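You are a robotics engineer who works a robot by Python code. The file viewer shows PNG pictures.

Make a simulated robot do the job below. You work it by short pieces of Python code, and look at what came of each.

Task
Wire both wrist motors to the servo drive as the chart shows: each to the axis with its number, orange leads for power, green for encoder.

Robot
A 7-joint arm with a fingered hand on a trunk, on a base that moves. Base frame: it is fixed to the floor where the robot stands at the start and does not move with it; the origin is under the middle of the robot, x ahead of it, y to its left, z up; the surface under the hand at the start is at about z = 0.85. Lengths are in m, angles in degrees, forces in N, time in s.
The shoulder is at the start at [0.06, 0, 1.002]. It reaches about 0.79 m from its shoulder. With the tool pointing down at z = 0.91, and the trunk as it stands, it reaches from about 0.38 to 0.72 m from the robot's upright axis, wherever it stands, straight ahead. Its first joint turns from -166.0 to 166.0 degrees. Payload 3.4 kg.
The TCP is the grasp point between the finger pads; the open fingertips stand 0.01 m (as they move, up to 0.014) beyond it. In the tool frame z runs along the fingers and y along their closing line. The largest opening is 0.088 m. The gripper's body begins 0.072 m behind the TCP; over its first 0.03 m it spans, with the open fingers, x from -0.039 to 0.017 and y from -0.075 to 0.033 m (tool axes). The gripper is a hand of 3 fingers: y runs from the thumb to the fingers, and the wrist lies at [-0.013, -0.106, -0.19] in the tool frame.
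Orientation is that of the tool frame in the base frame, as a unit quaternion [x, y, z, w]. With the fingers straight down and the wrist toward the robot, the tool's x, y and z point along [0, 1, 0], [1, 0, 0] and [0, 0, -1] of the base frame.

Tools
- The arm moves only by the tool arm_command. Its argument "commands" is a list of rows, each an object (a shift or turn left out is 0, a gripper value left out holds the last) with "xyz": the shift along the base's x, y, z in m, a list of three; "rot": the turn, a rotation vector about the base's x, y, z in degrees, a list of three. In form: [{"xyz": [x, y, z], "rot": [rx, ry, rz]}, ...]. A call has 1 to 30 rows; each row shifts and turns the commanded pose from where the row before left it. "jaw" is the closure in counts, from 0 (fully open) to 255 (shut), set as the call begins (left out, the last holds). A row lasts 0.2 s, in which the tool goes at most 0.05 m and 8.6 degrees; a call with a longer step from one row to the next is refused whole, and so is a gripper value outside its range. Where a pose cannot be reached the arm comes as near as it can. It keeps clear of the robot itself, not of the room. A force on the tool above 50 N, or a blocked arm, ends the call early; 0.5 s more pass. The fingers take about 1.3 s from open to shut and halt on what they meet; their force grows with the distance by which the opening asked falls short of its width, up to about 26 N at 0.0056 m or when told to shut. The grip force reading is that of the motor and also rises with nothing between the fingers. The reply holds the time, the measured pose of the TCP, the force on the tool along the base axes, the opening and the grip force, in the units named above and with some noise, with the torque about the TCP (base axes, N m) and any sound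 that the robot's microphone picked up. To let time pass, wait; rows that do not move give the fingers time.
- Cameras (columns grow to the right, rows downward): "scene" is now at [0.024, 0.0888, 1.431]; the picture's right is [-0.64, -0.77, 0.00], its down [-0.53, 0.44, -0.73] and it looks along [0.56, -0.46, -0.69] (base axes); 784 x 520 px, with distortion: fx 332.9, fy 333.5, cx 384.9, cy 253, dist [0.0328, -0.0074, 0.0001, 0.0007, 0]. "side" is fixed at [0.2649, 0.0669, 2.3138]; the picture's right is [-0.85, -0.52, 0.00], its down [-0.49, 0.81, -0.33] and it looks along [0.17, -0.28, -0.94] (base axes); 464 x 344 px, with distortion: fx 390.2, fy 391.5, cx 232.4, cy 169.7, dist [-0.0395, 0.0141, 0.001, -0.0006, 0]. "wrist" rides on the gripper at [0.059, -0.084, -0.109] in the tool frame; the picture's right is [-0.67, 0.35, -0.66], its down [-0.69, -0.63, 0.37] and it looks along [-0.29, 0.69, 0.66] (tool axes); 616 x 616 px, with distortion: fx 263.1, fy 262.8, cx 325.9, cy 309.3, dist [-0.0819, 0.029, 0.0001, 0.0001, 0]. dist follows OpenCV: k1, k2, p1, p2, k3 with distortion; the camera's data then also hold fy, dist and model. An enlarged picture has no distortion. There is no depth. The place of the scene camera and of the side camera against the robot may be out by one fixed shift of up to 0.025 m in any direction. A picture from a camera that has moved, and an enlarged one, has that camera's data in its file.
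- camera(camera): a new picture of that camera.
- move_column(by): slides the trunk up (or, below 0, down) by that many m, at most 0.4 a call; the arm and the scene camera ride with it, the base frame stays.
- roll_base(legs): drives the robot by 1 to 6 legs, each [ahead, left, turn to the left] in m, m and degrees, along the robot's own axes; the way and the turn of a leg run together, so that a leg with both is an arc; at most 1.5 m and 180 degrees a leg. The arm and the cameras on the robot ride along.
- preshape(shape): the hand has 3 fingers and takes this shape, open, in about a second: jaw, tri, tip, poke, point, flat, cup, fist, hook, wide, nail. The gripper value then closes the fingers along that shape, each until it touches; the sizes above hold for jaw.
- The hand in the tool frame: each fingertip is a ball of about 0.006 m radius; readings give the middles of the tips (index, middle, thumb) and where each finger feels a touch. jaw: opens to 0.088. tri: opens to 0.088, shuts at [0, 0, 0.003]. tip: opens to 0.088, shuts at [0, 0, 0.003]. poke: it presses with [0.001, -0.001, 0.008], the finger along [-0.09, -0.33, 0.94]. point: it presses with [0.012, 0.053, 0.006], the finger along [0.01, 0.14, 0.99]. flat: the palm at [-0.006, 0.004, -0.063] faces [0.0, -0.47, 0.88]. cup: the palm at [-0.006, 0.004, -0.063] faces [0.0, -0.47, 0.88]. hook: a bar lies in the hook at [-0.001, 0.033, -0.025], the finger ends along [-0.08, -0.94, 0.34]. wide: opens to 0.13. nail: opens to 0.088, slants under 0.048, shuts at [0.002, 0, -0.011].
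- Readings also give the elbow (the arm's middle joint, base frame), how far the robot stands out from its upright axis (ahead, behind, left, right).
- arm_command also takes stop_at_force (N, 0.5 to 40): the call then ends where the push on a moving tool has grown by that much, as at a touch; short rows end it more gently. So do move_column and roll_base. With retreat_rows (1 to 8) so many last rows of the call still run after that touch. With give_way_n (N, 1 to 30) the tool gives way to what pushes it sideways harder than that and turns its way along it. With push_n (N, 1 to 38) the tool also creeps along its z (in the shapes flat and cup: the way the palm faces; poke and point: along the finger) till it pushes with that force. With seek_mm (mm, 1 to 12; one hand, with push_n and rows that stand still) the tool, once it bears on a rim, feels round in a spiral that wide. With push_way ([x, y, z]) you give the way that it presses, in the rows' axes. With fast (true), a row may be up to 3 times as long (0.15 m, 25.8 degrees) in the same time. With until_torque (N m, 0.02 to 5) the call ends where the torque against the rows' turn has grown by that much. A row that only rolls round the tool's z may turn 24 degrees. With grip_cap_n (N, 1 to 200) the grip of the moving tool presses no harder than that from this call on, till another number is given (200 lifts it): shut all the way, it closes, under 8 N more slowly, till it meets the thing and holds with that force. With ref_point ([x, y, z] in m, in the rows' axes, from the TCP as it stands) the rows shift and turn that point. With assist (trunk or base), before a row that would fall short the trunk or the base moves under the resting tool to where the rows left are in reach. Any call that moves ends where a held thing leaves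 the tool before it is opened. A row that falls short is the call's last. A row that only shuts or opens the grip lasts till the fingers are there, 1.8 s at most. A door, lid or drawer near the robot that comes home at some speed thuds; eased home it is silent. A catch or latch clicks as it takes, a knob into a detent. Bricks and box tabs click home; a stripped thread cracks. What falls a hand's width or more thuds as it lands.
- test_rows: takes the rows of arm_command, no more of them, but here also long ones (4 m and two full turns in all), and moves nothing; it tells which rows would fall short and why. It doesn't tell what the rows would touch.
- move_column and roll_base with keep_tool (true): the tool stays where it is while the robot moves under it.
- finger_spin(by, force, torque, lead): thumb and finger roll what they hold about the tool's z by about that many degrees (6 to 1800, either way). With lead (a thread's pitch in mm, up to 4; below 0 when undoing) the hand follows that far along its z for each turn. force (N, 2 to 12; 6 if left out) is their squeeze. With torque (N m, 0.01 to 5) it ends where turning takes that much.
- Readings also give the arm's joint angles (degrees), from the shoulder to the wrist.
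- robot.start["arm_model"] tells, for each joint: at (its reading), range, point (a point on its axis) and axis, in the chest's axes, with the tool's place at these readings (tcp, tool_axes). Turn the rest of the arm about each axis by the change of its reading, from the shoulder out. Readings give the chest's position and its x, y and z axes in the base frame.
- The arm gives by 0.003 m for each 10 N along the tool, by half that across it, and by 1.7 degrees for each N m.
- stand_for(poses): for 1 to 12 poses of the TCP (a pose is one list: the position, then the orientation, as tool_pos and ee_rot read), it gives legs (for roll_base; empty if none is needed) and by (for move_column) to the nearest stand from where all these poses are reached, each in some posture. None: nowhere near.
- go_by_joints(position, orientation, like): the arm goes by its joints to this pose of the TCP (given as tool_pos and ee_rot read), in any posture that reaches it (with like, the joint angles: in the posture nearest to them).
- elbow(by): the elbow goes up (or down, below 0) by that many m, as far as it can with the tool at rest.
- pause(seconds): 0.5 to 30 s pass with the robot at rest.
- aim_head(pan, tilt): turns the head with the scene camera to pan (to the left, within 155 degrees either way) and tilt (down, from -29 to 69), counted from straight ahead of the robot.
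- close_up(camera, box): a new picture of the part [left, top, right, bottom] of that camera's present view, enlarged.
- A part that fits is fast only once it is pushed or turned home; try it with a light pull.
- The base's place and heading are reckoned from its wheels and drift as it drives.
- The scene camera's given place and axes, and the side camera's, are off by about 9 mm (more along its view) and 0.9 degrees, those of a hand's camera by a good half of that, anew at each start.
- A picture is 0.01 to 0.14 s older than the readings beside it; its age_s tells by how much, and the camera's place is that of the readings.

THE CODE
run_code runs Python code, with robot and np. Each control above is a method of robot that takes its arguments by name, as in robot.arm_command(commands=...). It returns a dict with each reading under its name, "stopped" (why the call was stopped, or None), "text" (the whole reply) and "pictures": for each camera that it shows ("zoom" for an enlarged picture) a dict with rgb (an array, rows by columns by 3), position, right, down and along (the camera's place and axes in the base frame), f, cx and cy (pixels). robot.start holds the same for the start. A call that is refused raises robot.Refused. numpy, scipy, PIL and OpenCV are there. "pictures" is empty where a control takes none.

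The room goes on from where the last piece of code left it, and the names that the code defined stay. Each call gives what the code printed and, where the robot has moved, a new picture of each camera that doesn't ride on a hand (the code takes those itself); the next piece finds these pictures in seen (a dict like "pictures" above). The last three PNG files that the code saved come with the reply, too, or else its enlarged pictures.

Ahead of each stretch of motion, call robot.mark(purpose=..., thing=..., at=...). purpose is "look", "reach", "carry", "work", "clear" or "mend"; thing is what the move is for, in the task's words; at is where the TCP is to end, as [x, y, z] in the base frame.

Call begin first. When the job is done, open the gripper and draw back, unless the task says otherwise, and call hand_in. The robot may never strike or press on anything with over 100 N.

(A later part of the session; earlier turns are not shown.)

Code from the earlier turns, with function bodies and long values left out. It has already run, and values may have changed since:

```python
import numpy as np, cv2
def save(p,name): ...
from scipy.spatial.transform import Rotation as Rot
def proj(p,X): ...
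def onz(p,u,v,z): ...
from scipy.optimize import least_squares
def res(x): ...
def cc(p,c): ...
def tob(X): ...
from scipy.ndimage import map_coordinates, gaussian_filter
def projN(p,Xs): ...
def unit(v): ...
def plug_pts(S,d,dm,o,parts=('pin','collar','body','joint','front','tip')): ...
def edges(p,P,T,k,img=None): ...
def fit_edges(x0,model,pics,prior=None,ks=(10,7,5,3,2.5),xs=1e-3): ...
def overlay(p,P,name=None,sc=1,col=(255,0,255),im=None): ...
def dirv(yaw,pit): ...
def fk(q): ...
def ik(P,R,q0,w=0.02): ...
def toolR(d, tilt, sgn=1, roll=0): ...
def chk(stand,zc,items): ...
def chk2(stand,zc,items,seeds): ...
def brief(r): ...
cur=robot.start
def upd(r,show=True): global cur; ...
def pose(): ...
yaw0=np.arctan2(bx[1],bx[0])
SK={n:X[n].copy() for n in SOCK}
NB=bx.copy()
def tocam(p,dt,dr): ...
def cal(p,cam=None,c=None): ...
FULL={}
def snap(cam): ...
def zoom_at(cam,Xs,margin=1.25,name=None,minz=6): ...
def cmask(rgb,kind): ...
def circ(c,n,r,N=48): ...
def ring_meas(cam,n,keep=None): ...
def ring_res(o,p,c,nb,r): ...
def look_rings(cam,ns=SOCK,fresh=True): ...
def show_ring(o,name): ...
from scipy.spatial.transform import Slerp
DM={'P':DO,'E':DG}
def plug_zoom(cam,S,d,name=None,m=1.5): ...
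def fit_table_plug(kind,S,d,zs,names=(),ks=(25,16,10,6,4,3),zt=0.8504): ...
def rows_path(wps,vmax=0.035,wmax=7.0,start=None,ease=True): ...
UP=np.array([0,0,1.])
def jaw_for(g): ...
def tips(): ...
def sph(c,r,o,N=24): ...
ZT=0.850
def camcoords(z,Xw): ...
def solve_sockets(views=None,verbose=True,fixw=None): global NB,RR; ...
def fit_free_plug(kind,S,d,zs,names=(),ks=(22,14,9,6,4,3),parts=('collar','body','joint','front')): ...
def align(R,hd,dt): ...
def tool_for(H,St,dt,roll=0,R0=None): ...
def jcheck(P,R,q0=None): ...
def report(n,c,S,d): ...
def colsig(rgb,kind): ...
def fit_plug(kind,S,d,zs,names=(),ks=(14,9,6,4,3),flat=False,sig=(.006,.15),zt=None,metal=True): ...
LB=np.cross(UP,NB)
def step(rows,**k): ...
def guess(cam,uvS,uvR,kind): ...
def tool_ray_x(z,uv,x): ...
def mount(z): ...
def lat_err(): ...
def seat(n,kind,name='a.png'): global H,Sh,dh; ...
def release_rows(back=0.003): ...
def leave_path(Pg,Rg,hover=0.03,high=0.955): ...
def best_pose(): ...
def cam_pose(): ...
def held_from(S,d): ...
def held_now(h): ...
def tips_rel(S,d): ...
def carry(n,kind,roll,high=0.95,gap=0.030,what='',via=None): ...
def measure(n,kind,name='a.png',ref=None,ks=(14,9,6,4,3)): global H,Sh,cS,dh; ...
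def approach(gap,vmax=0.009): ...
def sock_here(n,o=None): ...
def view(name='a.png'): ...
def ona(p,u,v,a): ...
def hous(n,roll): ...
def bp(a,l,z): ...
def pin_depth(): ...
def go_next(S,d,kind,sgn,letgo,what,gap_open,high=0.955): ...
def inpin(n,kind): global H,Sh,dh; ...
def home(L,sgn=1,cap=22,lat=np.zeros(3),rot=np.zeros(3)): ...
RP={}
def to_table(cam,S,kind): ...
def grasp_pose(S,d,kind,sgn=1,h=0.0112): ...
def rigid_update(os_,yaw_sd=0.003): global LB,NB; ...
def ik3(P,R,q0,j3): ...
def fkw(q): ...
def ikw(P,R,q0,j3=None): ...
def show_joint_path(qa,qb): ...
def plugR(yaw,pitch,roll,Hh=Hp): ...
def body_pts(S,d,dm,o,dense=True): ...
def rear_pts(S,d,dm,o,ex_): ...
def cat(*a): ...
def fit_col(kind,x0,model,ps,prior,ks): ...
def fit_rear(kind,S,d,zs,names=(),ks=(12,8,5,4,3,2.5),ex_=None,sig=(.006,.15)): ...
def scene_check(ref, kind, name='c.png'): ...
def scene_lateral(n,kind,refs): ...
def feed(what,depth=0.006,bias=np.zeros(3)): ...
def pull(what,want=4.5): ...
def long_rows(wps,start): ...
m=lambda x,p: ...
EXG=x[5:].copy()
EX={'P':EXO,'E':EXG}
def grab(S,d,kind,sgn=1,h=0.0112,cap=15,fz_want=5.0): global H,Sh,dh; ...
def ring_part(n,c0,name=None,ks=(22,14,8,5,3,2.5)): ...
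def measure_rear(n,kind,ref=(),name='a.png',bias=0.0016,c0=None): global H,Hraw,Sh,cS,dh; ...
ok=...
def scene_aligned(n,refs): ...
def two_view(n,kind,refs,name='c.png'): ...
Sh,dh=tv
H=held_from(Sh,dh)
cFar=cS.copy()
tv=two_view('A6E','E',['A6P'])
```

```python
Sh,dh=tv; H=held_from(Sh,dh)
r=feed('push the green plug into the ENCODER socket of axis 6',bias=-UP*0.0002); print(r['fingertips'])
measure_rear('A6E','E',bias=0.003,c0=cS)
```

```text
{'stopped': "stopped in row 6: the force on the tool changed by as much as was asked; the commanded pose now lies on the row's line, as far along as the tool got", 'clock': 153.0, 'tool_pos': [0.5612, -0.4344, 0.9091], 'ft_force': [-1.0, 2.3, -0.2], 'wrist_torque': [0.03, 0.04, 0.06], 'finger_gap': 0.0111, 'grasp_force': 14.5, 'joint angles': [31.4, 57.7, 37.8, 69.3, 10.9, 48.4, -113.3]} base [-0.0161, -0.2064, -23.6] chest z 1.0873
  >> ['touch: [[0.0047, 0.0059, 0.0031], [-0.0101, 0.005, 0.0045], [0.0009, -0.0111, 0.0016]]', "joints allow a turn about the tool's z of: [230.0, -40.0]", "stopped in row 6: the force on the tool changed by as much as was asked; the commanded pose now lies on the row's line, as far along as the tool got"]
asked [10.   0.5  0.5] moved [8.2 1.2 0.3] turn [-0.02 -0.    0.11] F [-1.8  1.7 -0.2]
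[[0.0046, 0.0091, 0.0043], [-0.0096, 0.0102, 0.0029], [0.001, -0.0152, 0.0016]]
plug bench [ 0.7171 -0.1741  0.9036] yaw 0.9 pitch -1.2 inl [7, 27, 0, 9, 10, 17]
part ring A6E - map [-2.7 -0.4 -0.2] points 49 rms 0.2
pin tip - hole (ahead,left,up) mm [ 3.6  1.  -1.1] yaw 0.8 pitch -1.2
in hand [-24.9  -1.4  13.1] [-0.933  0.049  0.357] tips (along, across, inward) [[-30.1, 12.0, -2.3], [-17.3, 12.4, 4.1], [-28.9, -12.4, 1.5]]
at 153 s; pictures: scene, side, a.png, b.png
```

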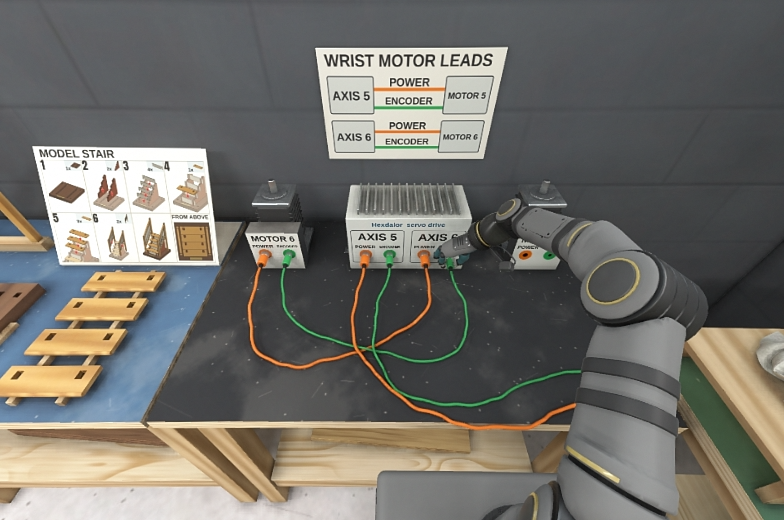

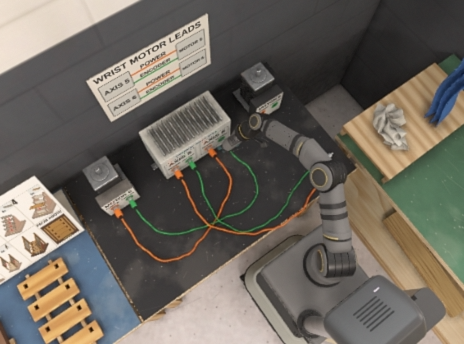

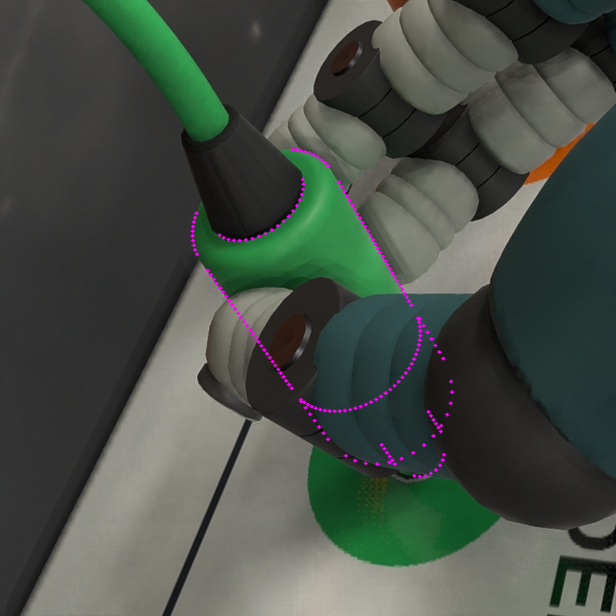

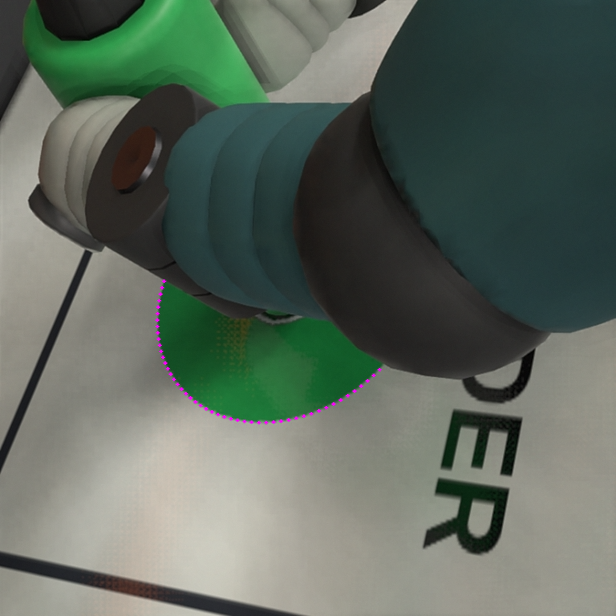

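```python
r=home(0.0155,sgn=-0.7,cap=19,lat=-UP*0.0005+LB*0.0008,rot=-LB*0.6); view()
if 'snap' in r['text']: r=pull('light pull on the green plug in axis 6',want=4.0)
snap('scene'); zoom_at('scene',[SK['A6P']+LB*0.03,SK['A6E']-LB*0.05,SK['A6P']-NB*0.06],1.2,'c.png');
```

```text
{'stopped': None, 'clock': 155.5, 'tool_pos': [0.5713, -0.4386, 0.9109], 'ft_force': [-12.8, 5.4, 1.4], 'wrist_torque': [0.02, 0.03, 0.01], 'finger_gap': 0.0107, 'grasp_force': 19.1, 'joint angles': [28.9, 61.2, 37.2, 61.9, 9.9, 52.6, -113.5]} base [-0.0161, -0.2064, -23.6] chest z 1.0856
  >> ['touch: [[0.0064, 0.0068, 0.0037], [-0.0086, 0.0064, 0.0055], [0.0047, -0.0096, 0.0022]]', "joints allow a turn about the tool's z of: [220.0, -30.0]"]
asked [15.5  0.3 -0.5] moved [10.9  0.2  1.8] turn [ 0.32 -0.1   1.72] F [-13.9  -0.2   1.4]
[[0.0053, 0.0102, 0.004], [-0.0093, 0.0088, 0.0032], [0.0039, -0.0138, 0.0025]]
at 156 s; pictures: scene, side, a.png, c.png
```

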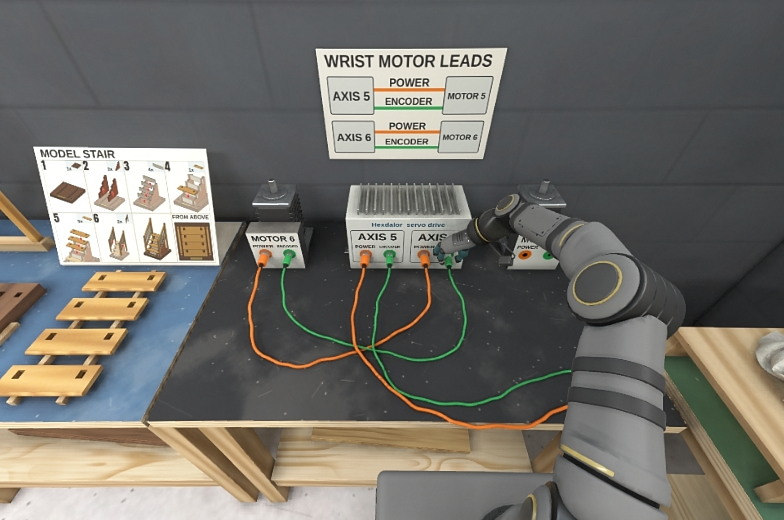

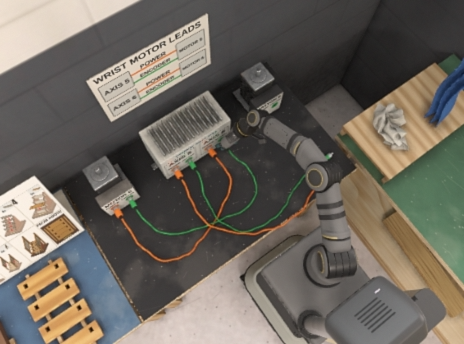

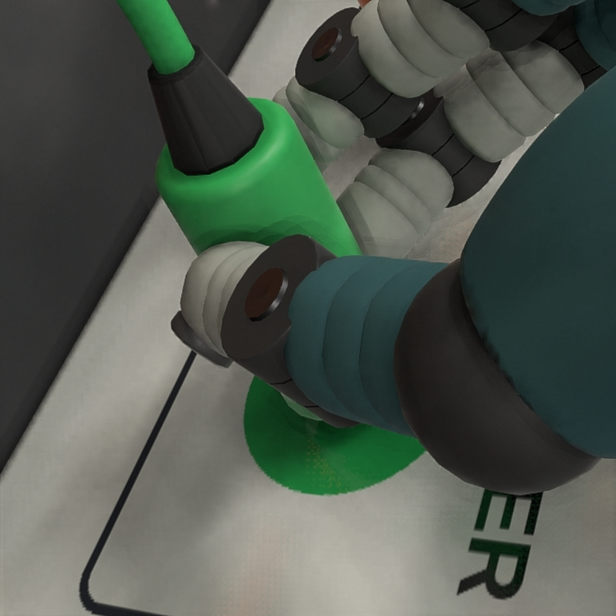

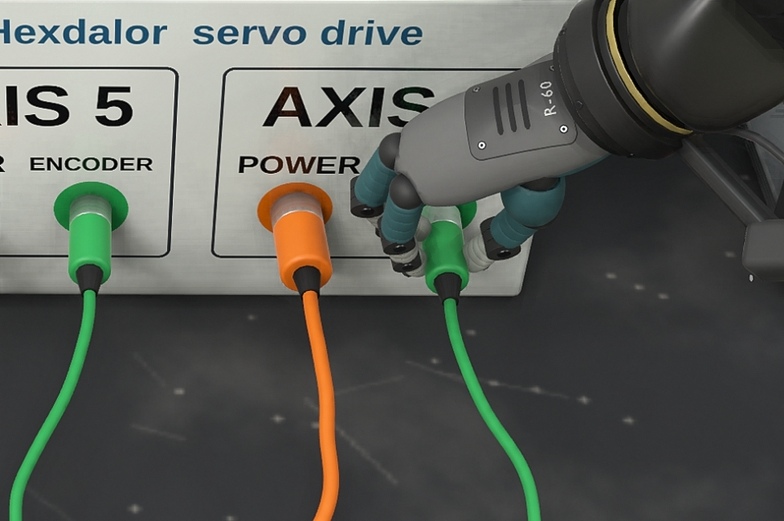

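```python
snap('wrist'); S,d=held_now(H); H=held_from(S-d*0.004,d)
measure_rear('A6E','E',bias=0.003,c0=cS); tv=two_view('A6E','E',['A6P'])
```

```text
plug bench [ 0.7225 -0.1737  0.9037] yaw -1.8 pitch -1.0 inl [11, 28, 0, 9, 10, 19]
part ring A6E - map [-2.5 -0.3 -0.3] points 49 rms 0.2
pin tip - hole (ahead,left,up) mm [ 9.   0.8 -0.7] yaw -1.9 pitch -1.0
in hand [-18.5  -2.5  12.1] [-0.935 -0.027  0.355] tips (along, across, inward) [[-25.5, 12.1, -0.8], [-12.1, 11.0, 5.1], [-24.1, -11.9, 1.1]]
  scene ring A6P [2.27 3.07] inl 49
two views: shift [ 0.2 -0.4  0.4] edge offs [-0.2  -0.08] inl 73 26 20
pin tip - hole (ahead,left,up) mm [ 9.2  0.3 -0.2] yaw -2.2 pitch -0.6
at 156 s; pictures: a.png, b.png, c.png
```

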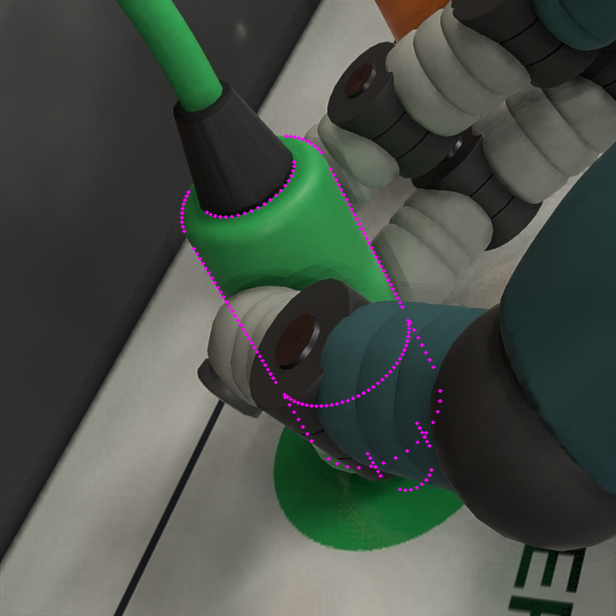

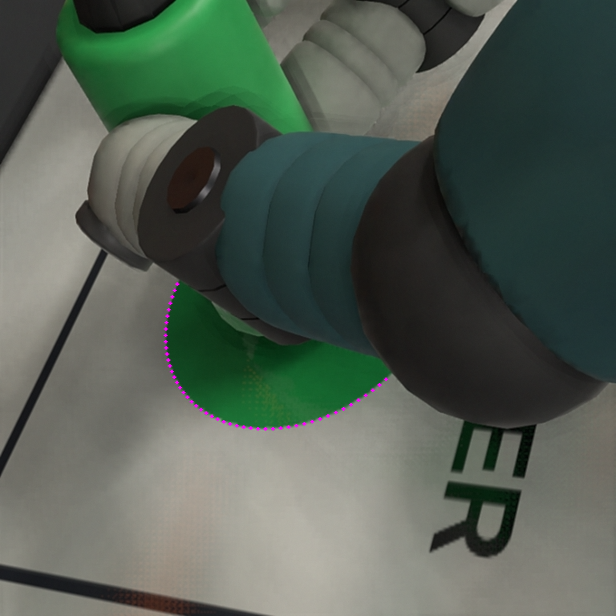

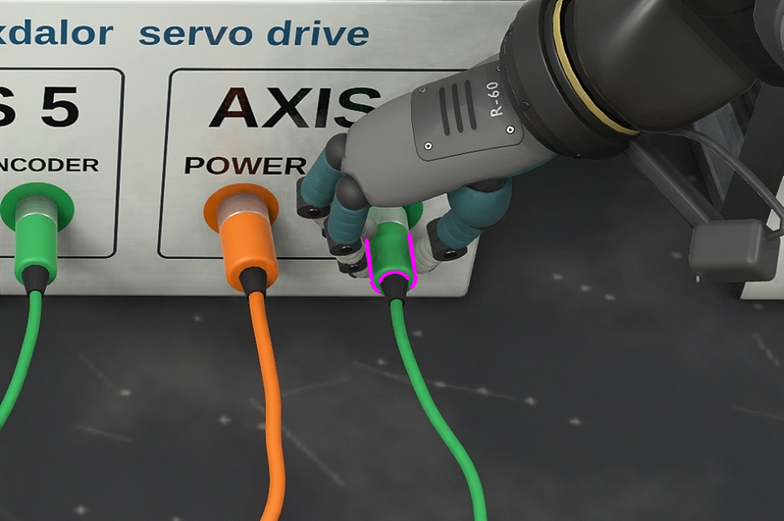

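```python
rows=[{'xyz':(NB*0.0005-LB*0.0002).tolist(),'rot':[0,0,0.8]}]+[{'xyz':(NB*0.0017-LB*0.0002).tolist(),'rot':[0,0,0.35]}]*3+[{}]
r=step(rows,stop_at_force=9,grip_cap_n=24); print(r['fingertips'])
snapped='snap' in r['text']
if not snapped:
    measure_rear('A6E','E',bias=0.003,c0=cS)
else:
    r=pull('light pull on the green plug in axis 6',want=4.0)
    snap('scene'); zoom_at('scene',[SK['A6P']+LB*0.03,SK['A6E']-LB*0.05,SK['A6P']-NB*0.06],1.2,'c.png');
```

```text
{'stopped': None, 'clock': 156.9, 'tool_pos': [0.5741, -0.4417, 0.9097], 'ft_force': [-15.0, 7.2, -0.4], 'wrist_torque': [-0.01, 0.06, 0.02], 'finger_gap': 0.0107, 'grasp_force': 24.1, 'joint angles': [27.9, 63.2, 37.1, 58.1, 9.2, 55.5, -114.6]} base [-0.0162, -0.2064, -23.6] chest z 1.0856
  >> ['touch: [[0.004, 0.0074, 0.0032], [-0.0095, 0.0062, 0.0059], [0.0033, -0.0104, 0.0021]]', "joints allow a turn about the tool's z of: [210.0, -20.0]", 'heard: snap']
asked [ 5.6 -0.8  0. ] moved [ 3.8 -1.7 -1.2] turn [ 0.08 -0.15  1.79] F [-16.6   0.6  -0.4]
[[0.0041, 0.01, 0.0039], [-0.0088, 0.0093, 0.002], [0.0021, -0.0142, 0.0015]]
{'stopped': None, 'clock': 158.3, 'tool_pos': [0.5715, -0.4424, 0.9091], 'ft_force': [6.8, -1.0, 1.0], 'wrist_torque': [-0.02, -0.02, 0.0], 'finger_gap': 0.0098, 'grasp_force': 24.3, 'joint angles': [29.6, 61.4, 37.8, 62.1, 9.8, 53.2, -115.6]} base [-0.0158, -0.2065, -23.6] chest z 1.0866
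  >> ['touch: [[0.0042, 0.0068, 0.0025], [-0.009, 0.0058, 0.0046], [0.0019, -0.0114, 0.0019]]', "joints allow a turn about the tool's z of: [220.0, -30.0]"]
asked [-12.4  -0.    0. ] moved [-2.1 -1.7 -0.6] turn [-0.1  -0.5  -0.16] F [6.6 1.8 1. ]
at 158 s; pictures: scene, side, b.png, c.png
```

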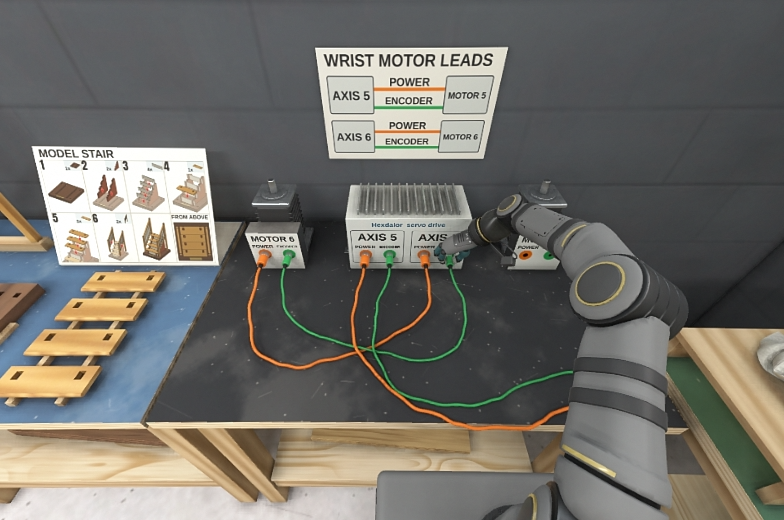

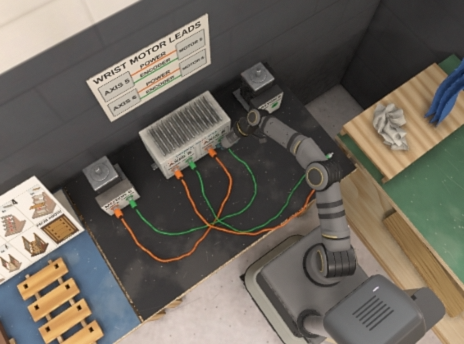

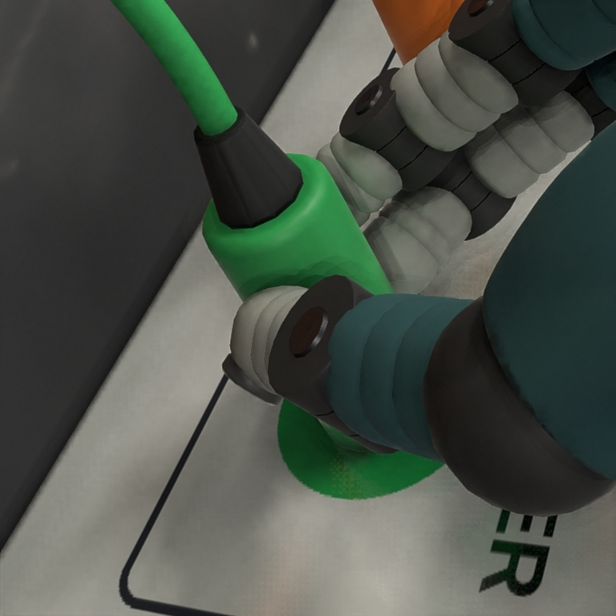

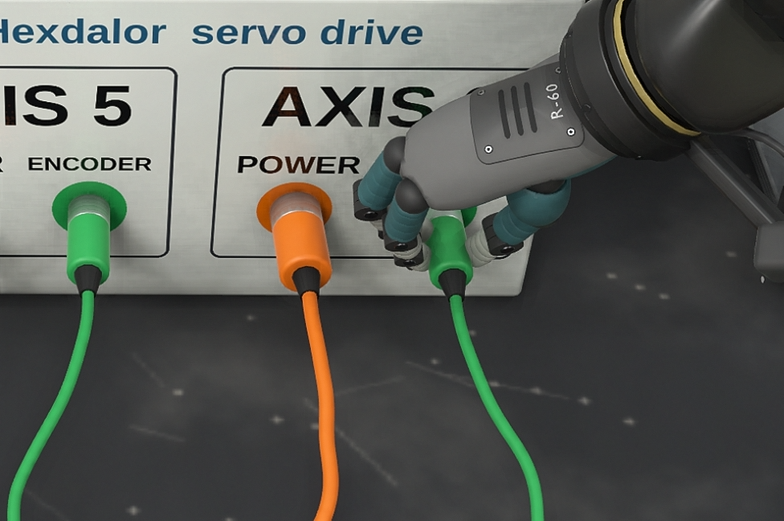

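```python
S2,d2=RP['R2']
Pg,Rg=grasp_pose(S2,d2,'E',-1); Hq=(Rg.T@(S2-Pg),Rg.T@d2)
rows=release_rows(0.002)+leave_path(Pg,Rg,high=0.95); okk=None
for ro in (-25,-35,-45):
    Pt,Rt=tool_for(Hq,SK['M5E']-NB*0.033,NB,ro); sl=Slerp([0,1],Rot.from_matrix([Rg,Rt]))
    t=robot.test_rows(commands=rows+[{'xyz':[0,0,-0.03]}]+long_rows([(Pg+UP*0.022,Rg),(bp(0.55,-0.455,0.925),sl(0.5).as_matrix()),(Pt,Rt),(Pt+NB*0.05,Rt)],(Pg,Rg))); print(ro,jcheck(*tool_for(Hq,SK['M5E']+NB*0.005,NB,ro),q0=[20,60,0,50,20,60,-120]),t['text'].split('\n')[0])
    if 'every row' in t['text']: okk=ro
if okk is not None and go_next(S2,d2,'E',-1,'let go of the green plug in axis 6',"free plug of axis 5's green encoder lead",0.031,high=0.95):
    w=snap('wrist'); save(w,'b.png')
    S2,d2=fit_plug('E',S2,d2,[plug_zoom('wrist',S2,d2)],['a.png'],flat=True,zt=ZT,ks=(30,20,12,8,5,3))
    snap('scene'); zoom_at('scene',[SK['A6P']+LB*0.09,SK['A6E'],SK['A6P']-NB*0.06],1.2,'c.png');
```

```text
-25 (array([  27.,   79.,    2.,   14.,   16.,   79., -128.]), np.float64(8.4)) would fall short: row 21 (row 21: the arm is stretched; short by 0.021 m and 0.0 degrees; no clear posture reaches the last pose from here; it does with the base 0.1 m ahead and 0.0 to the left; it does with the tool turned by [-11.0, -25.0, 13.0] degrees about the base axes; with assist the robot looks for a place from which the rows are in reach)
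-35 (array([  23.,   71.,   -0.,   29.,    9.,   68., -126.]), np.float64(0.0)) would fall short: row 21 (row 21: the arm is stretched; short by 0.004 m and 0.0 degrees; no clear posture reaches the last pose from here; it does with the base 0.1 m ahead and 0.0 to the left; it does with the tool turned by [-13.0, -6.0, 3.0] degrees about the base axes; with assist the robot looks for a place from which the rows are in reach)
-45 (array([  19.,   64.,   -0.,   43.,   -1.,   57., -121.]), np.float64(0.0)) every row is in reach
16
every row is in reach
fingertips at the last pose, as now bent (base frame): [[0.221, -0.605, 0.854], [0.215, -0.615, 0.859], [0.198, -0.597, 0.857]]
{'stopped': None, 'clock': 159.3, 'tool_pos': [0.5708, -0.4412, 0.9085], 'ft_force': [0.4, 0.2, -0.6], 'wrist_torque': [0.0, 0.02, 0.02], 'finger_gap': 0.0282, 'grasp_force': 0.0, 'joint angles': [29.4, 61.7, 37.6, 61.5, 9.6, 53.7, -115.4]} base [-0.0162, -0.2064, -23.6] chest z 1.0859
  >> ["joints allow a turn about the tool's z of: [220.0, -30.0]"]
asked [2. 0. 0.] moved [-1.1  0.8 -0.6] turn [-0.18  0.19  0.08] F [ 0.3  0.3 -0.6]
{'stopped': None, 'clock': 162.8, 'tool_pos': [0.2098, -0.6032, 0.8917], 'ft_force': [0.4, -0.2, 0.1], 'wrist_torque': [0.0, 0.05, 0.02], 'finger_gap': 0.0338, 'grasp_force': 0.0, 'joint angles': [104.7, 32.5, 58.9, 130.6, 50.7, -4.8, -118.1]} base [-0.016, -0.2064, -23.6] chest z 1.0848
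  >> ["joints allow a turn about the tool's z of: [350.0, -190.0]"]
asked [-264.7 -293.5  -17.9] moved [-265.4 -293.5  -16.8] turn [  2.04   1.88 -89.77] F [ 0.4 -0.   0.1]
plug bench [ 0.4359 -0.4973  0.8636] yaw -100.2 pitch 17.6 inl 25 13 4 in tool [-19.3   0.5  35.7] [-0.98  -0.197 -0.003]
at 163 s; pictures: scene, side, b.png, a.png, c.png
```

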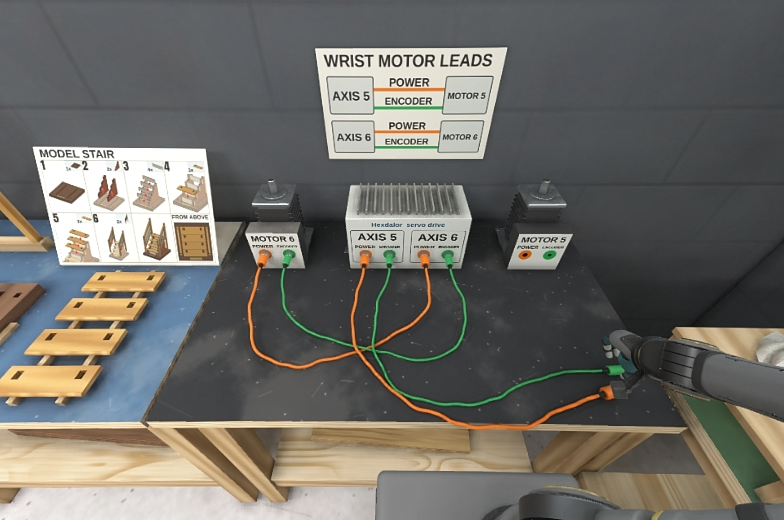

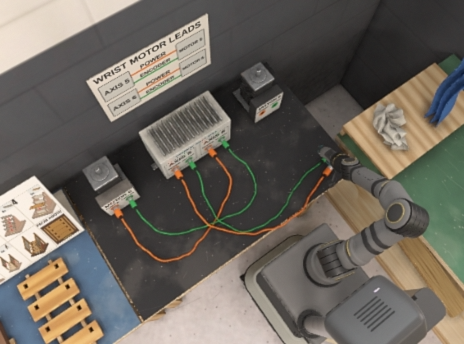

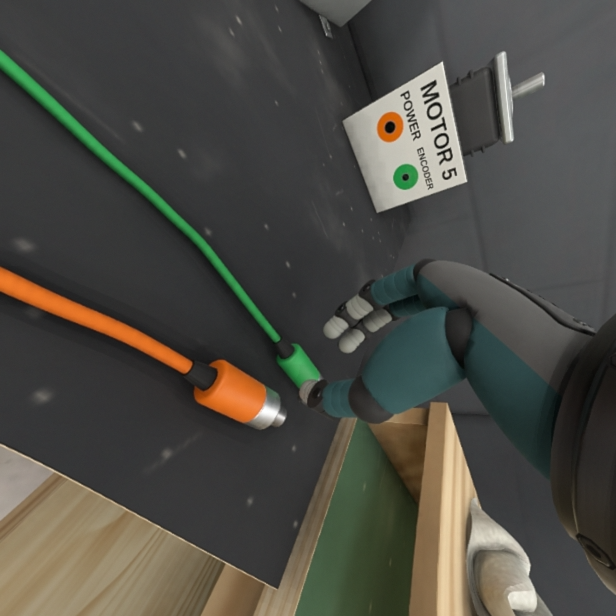

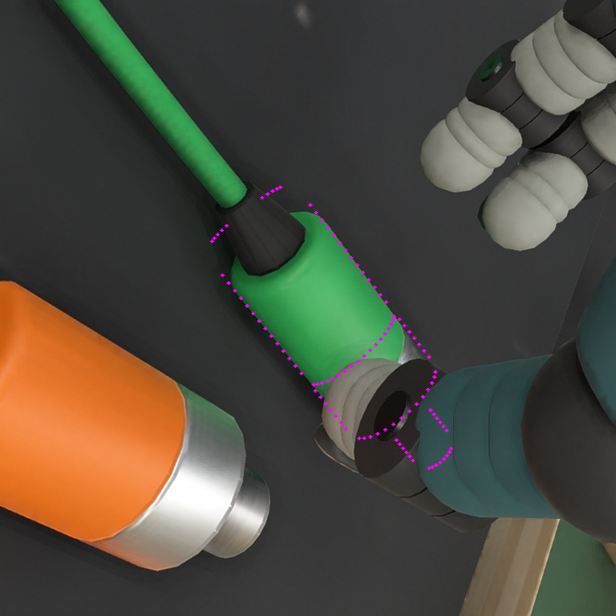

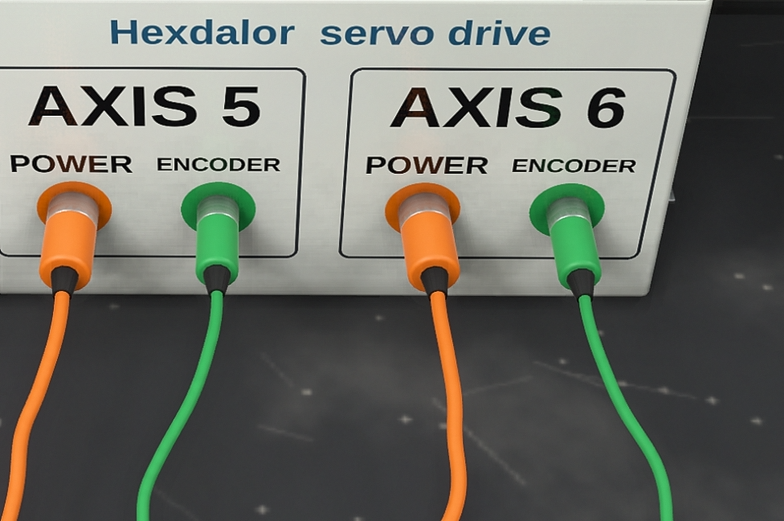

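```python
S,d=guess('wrist',(316,391),(286,352),'E'); d=dirv(yaw0+np.radians(-88),0); S=onz(cal(FULL['wrist']),286,352,0.859)+d*0.040
z=plug_zoom('wrist',S,d); S2,d2=fit_rear('E',S,d,[z],['a.png'],ex_=EXG,ks=(25,16,10,6,4,3,2.5),sig=(.004,.05))
S,d=guess('wrist',(268,412),(203,377),'P'); S1,d1=fit_plug('P',S,d,[plug_zoom('wrist',S,d)],['b.png'],flat=True,zt=ZT,ks=(30,20,12,8,5,3))
Pg,Rg=grasp_pose(S2,d2,'E',-1)
th=Pg+Rg@np.array(cur['fingertips'][2]); ip=Pg+Rg@np.array([0,-0.031,-0.015])
def seg_d(X,A,Bp): u=Bp-A; t=np.clip((X-A)@u/(u@u),0,1); return np.linalg.norm(X-A-t*u)
print('thumb tip',tob(th).round(3),'gap to body',seg_d(th,S1-d1*0.04,S1-d1*0.003)-0.011-0.008,'to pin',seg_d(th,S1,S1+d1*0.0125)-0.006-0.008,'joint gap',seg_d(ip,S1-d1*0.04,S1)-0.011-0.01)
print('elbow',tob(cur['elbow']))
snap('side'); zoom_at('side',[bp(0.5,-0.45,0.9),bp(0.1,-0.9,1.0),bp(0.5,-0.9,1.0),bp(0.1,-0.45,1.2)],1.1,'c.png');
```

```text
plug bench [ 0.4411 -0.5034  0.8571] yaw -86.6 pitch -0.0 inl [30, 30, 13, 10, 10, 20]
plug bench [ 0.4009 -0.4708  0.8586] yaw -73.9 pitch 0.0 inl 30 30 36 in tool [  8.4 -33.7  32.2] [-0.923  0.248  0.294]
thumb tip [ 0.417 -0.475  0.858] gap to body -0.0008682227089047596 to pin -1.3463263480714693e-05 joint gap -0.0026204003629755317
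elbow [ 0.1192 -0.3506  1.2936]
at 163 s; pictures: a.png, b.png, c.png
```

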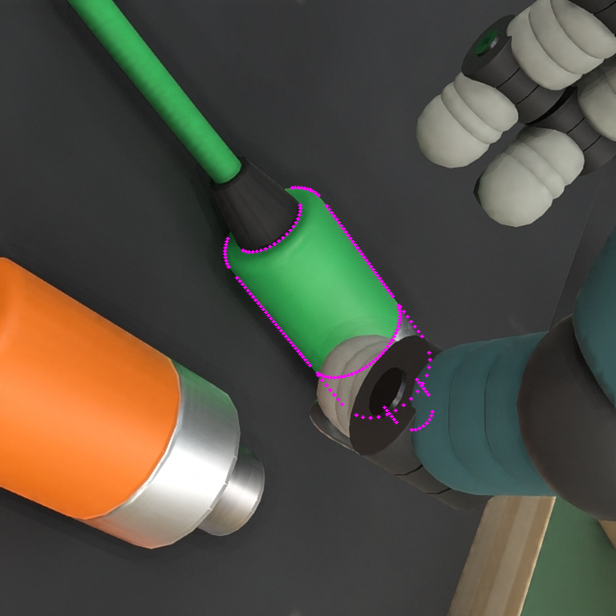

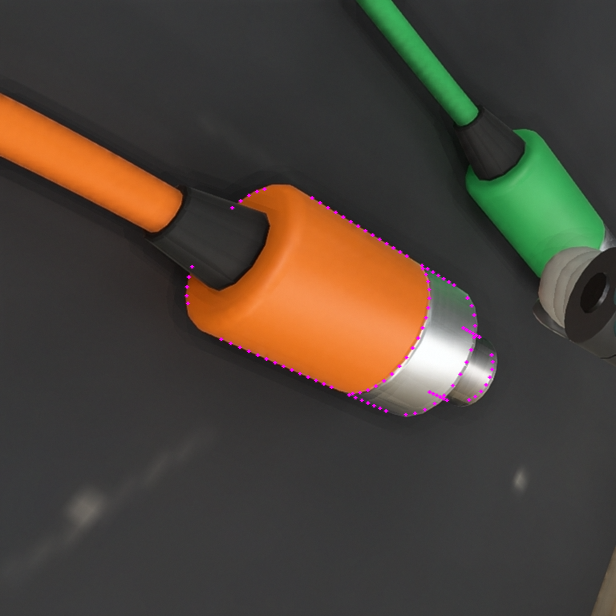

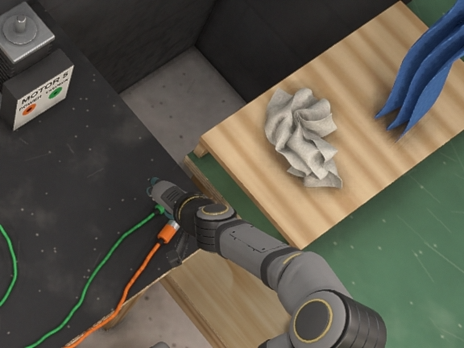

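```python
def grab(S,d,kind,sgn=1,h=0.0112,cap=15,fz_want=5.0,gap=None,shift=0.0):
    global H,Sh,dh
    d=unit([d[0],d[1],0]); Pg,Rg=grasp_pose(S,d,kind,sgn,h); Pg=Pg+Rg[:,1]*shift
    Pc,Rc=cam_pose(); Pc[2]=best_pose()[0][2]; mid=Pg+UP*0.018
    r=step(rows_path([(mid,Rg),(Pg,Rg)],vmax=0.012,start=(Pc,Rc)),**({} if gap is None else {'jaw':jaw_for(gap)})); print('tip heights',((tips()[:,2]-ZT)*1000).round(1))
    fz=r['ft_force'][2]; touch=r.get('touch') and any(t is not None for t in r['touch'])
    if tips()[:,2].min()-ZT>0.0105 and fz>2: print('landed on something'); snap('wrist'); plug_zoom('wrist',S,d,'a.png',m=1.3); return
    dz=float(np.clip((fz_want-fz)*0.0005,0,0.002)) if touch else 0.0028
    r=step([{'xyz':[0,0,-dz]}]+[{}]*8,jaw=255,grip_cap_n=cap); print(r['fingertips'],'tip heights',((tips()[:,2]-ZT)*1000).round(1))
    snap('wrist'); z=plug_zoom('wrist',S,d,m=1.1)
    Sh,dh=fit_rear(kind,S,d,[z],['a.png'],ex_=EX[kind],ks=(22,14,9,6,4,3,2.5))
    tips_rel(Sh,dh); H=held_from(Sh,dh)
grab(S2,d2,'E',sgn=-1,h=0.0105,cap=15,fz_want=5.5,gap=0.026,shift=0.0012)
```

```text
{'stopped': None, 'clock': 164.1, 'tool_pos': [0.2148, -0.6102, 0.862], 'ft_force': [-0.5, 0.8, 3.7], 'wrist_torque': [-0.01, -0.06, 0.0], 'finger_gap': 0.0249, 'grasp_force': 0.0, 'joint angles': [103.7, 43.7, 57.8, 127.4, 50.8, -10.2, -126.9]} base [-0.0161, -0.2064, -23.6] chest z 1.0845
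  >> ['touch: [[0.0078, 0.0191, 0.0103], -, -]', "joints allow a turn about the tool's z of: [360.0, -180.0]"]
asked [  6.6  -6.3 -30.4] moved [  7.4  -4.4 -29.7] turn [ 0.01 -0.18  1.54] F [-0.8  0.5  3.7]
tip heights [ 6.3 11.8 10.3]
{'stopped': None, 'clock': 166.5, 'tool_pos': [0.2156, -0.6119, 0.8622], 'ft_force': [1.3, -0.9, 6.6], 'wrist_torque': [-0.05, -0.07, -0.04], 'finger_gap': 0.0134, 'grasp_force': 15.1, 'joint angles': [104.5, 44.7, 58.4, 127.5, 49.8, -10.7, -126.8]} base [-0.0161, -0.2064, -23.6] chest z 1.0844
  >> ['mean force: [1.39, -0.82, 6.39]', 'touch: [[0.0068, 0.0105, 0.0064], [-0.0083, 0.0075, 0.0035], [0.0015, -0.0092, 0.0018]]', "joints allow a turn about the tool's z of: [360.0, -180.0]"]
asked [ 0.   0.  -0.9] moved [ 1.4 -1.2  0.2] turn [-0.16 -0.44  0.13] F [ 1.6 -0.3  6.6]
[[0.0056, 0.0121, 0.0029], [-0.0097, 0.012, 0.0027], [0.0017, -0.0123, 0.0022]] tip heights [ 7.8 12.7  9.5]
plug bench [ 0.4443 -0.503   0.8593] yaw -87.3 pitch -0.2 inl [8, 25, 0, 10, 10, 20]
in hand [-26.6   0.5  12.8] [-0.95  -0.011  0.312] tips (along, across, inward) [[-33.8, 11.3, -0.7], [-19.3, 11.3, 4.3], [-30.1, -13.1, 1.2]]
at 167 s; pictures: scene, side, a.png
```

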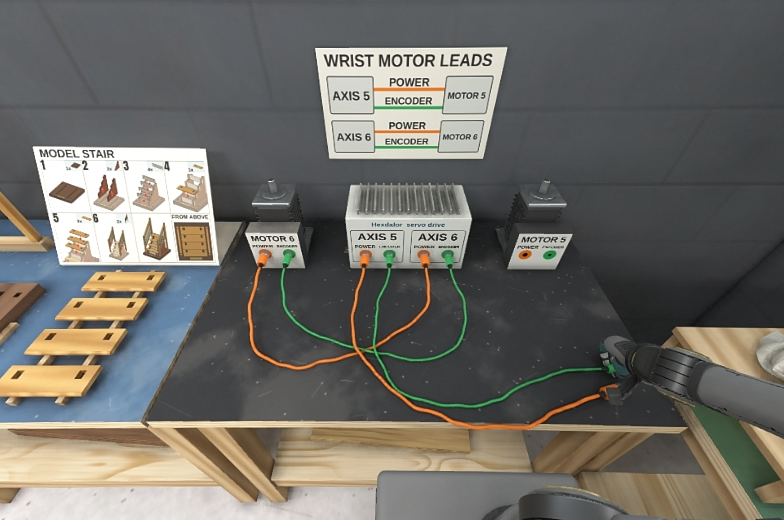

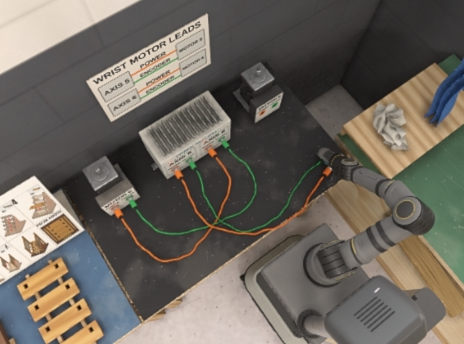

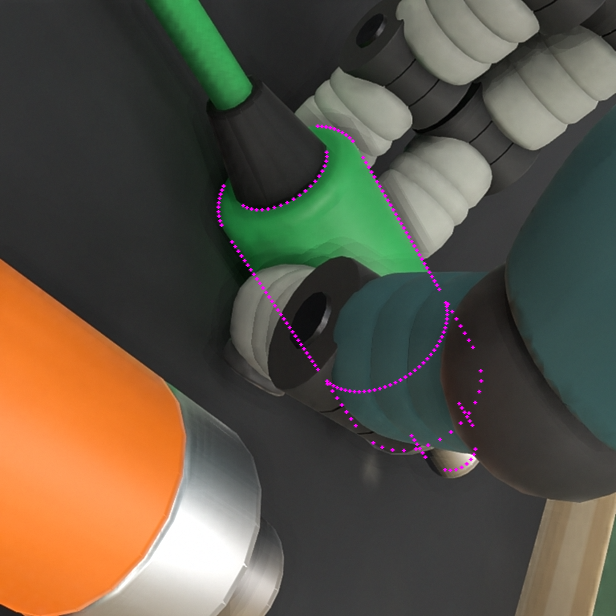

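```python
ok=carry('M5E','E',-47,what='green encoder plug to the ENCODER socket of motor 5',via=[(bp(0.52,-0.46,0.915),0.38),(bp(0.61,-0.44,0.915),0.85)],gap=0.033)
if ok:
    measure_rear('M5E','E',ref=['M5P'],bias=0.0028); save(FULL['wrist'],'w.png'); tv=two_view('M5E','E',['M5P'])
```

```text
home posture (array([  19.,   62.,   -0.,   46.,   -4.,   56., -120.]), np.float64(0.0))
15 rows
every row is in reach
fingertips at the last pose, as now bent (base frame): [[0.473, -0.675, 0.895], [0.486, -0.677, 0.898], [0.47, -0.691, 0.915]]
{'stopped': None, 'clock': 170.2, 'tool_pos': [0.432, -0.6634, 0.9067], 'ft_force': [0.1, 0.0, 0.1], 'wrist_torque': [-0.01, 0.0, -0.03], 'finger_gap': 0.0123, 'grasp_force': 10.4, 'joint angles': [21.9, 51.4, 3.3, 66.0, -8.0, 46.5, -118.0]} base [-0.0161, -0.2064, -23.6] chest z 1.0852
  >> ['touch: [[0.0045, 0.0086, 0.003], [-0.0085, 0.0087, 0.0037], [0.0002, -0.0086, 0.0031]]', "joints allow a turn about the tool's z of: [260.0, -50.0]"]
asked [221.4  40.7  46.7] moved [218.8  39.8  44.5] turn [-38.28  35.94  81.51] F [0.1 0.  0.1]
[[0.0056, 0.0121, 0.0029], [-0.0097, 0.012, 0.0027], [0.0003, -0.0132, 0.0023]]
plug bench [ 0.691  -0.4384  0.9035] yaw -2.3 pitch -1.0 inl [9, 24, 0, 8, 10, 19]
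part ring M5E - map [-1.7 -1.3 -0. ] points 92 rms 0.29
pin tip - hole (ahead,left,up) mm [-24.   -2.5  -0.5] yaw -2.5 pitch -1.0
in hand [-24.7  -1.6  12.4] [-0.935 -0.022  0.354] tips (along, across, inward) [[-32.0, 13.1, -1.9], [-17.7, 13.3, 3.7], [-26.7, -12.1, 0.6]]
  scene ring M5P [3.45 1.67] inl 64
two views: shift [ 1.  -0.1 -0.5] edge offs [-0.09  0.02] inl 62 21 33
pin tip - hole (ahead,left,up) mm [-22.9  -2.6  -0.8] yaw -2.5 pitch -0.4
at 170 s; pictures: scene, side, b.png, w.png, c.png
```

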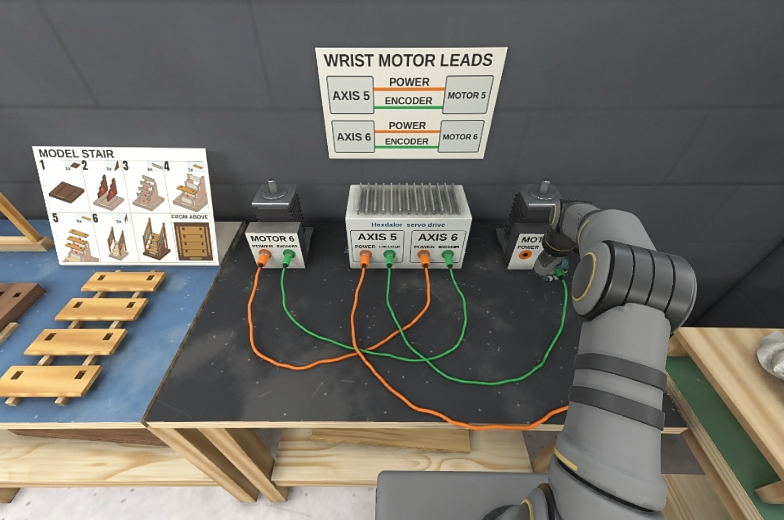

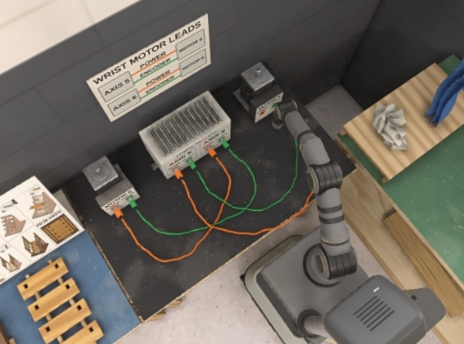

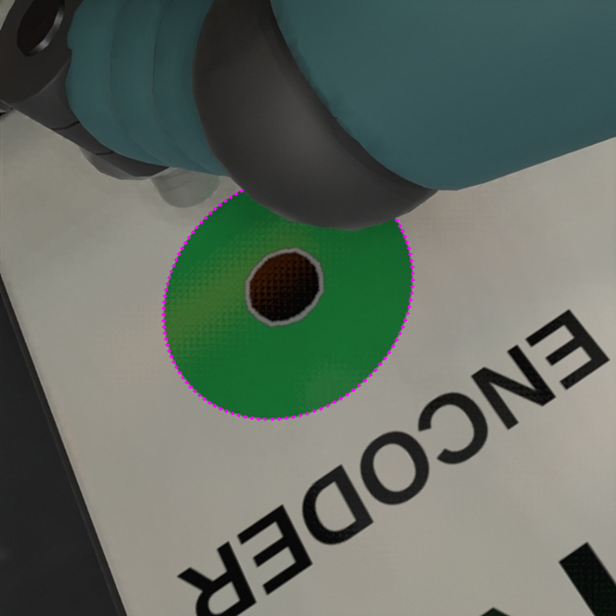

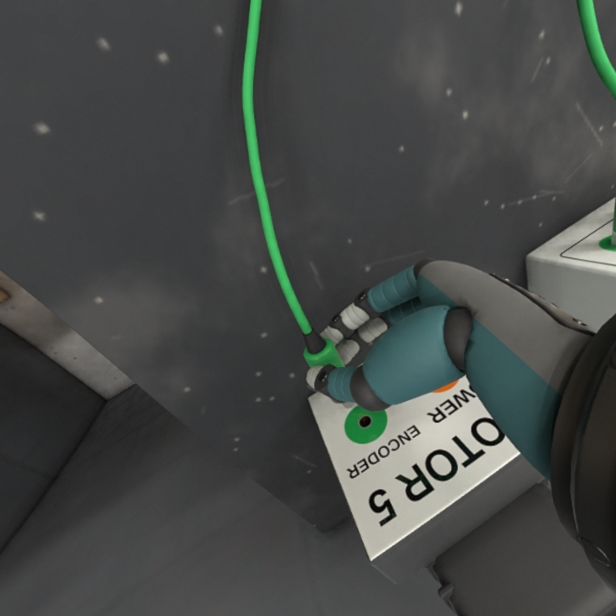

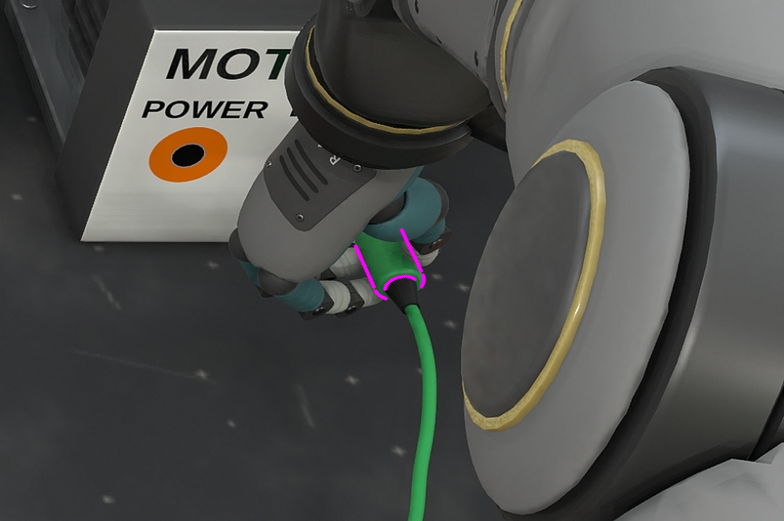

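```python
Sh,dh=(Sh+tv[0])/2,unit(dh+tv[1]); H=held_from(Sh,dh); cFar=cS.copy()
r=approach(0.004); measure_rear('M5E','E',bias=0.0025,c0=cFar); print('vs far reading',(tob(cS-cFar)*1000).round(1))
tv=two_view('M5E','E',['M5P'])
```

```text
{'stopped': None, 'clock': 171.5, 'tool_pos': [0.4522, -0.6703, 0.9064], 'ft_force': [-0.9, 1.1, -0.5], 'wrist_torque': [0.0, 0.0, -0.01], 'finger_gap': 0.0124, 'grasp_force': 10.7, 'joint angles': [22.0, 55.7, 4.6, 58.6, -8.0, 48.8, -120.7]} base [-0.0161, -0.2064, -23.6] chest z 1.0852
  >> ['touch: [[0.0045, 0.0088, 0.0023], [-0.0089, 0.0075, 0.004], [-0.0001, -0.0093, 0.0027]]', "joints allow a turn about the tool's z of: [240.0, -30.0]"]
asked [19.3  0.8  0.1] moved [21.3  1.8 -0.3] turn [ 0.12 -0.76  2.74] F [-1.3  0.6 -0.5]
plug bench [ 0.712  -0.4363  0.9047] yaw -0.4 pitch 0.6 inl [9, 24, 0, 10, 10, 20]
part ring M5E - map [-2.2 -1.1  0.2] points 60 rms 0.22
pin tip - hole (ahead,left,up) mm [-2.2 -0.3  0.7] yaw -0.5 pitch 0.6
in hand [-25.1  -2.2  12.6] [-0.935 -0.041  0.352] tips (along, across, inward) [[-31.2, 12.9, -1.1], [-18.4, 13.5, 3.8], [-26.9, -12.1, 0.7]]
vs far reading [-0.5  0.2  0.2]
  scene ring M5P [3.55 2.03] inl 64
two views: shift [ 0.9 -0.  -0.3] edge offs [-0.09 -0.07] inl 64 22 38
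pin tip - hole (ahead,left,up) mm [-1.3 -0.3  0.5] yaw -0.5 pitch 1.2
at 171 s; pictures: scene, side, a.png, b.png, c.png
```

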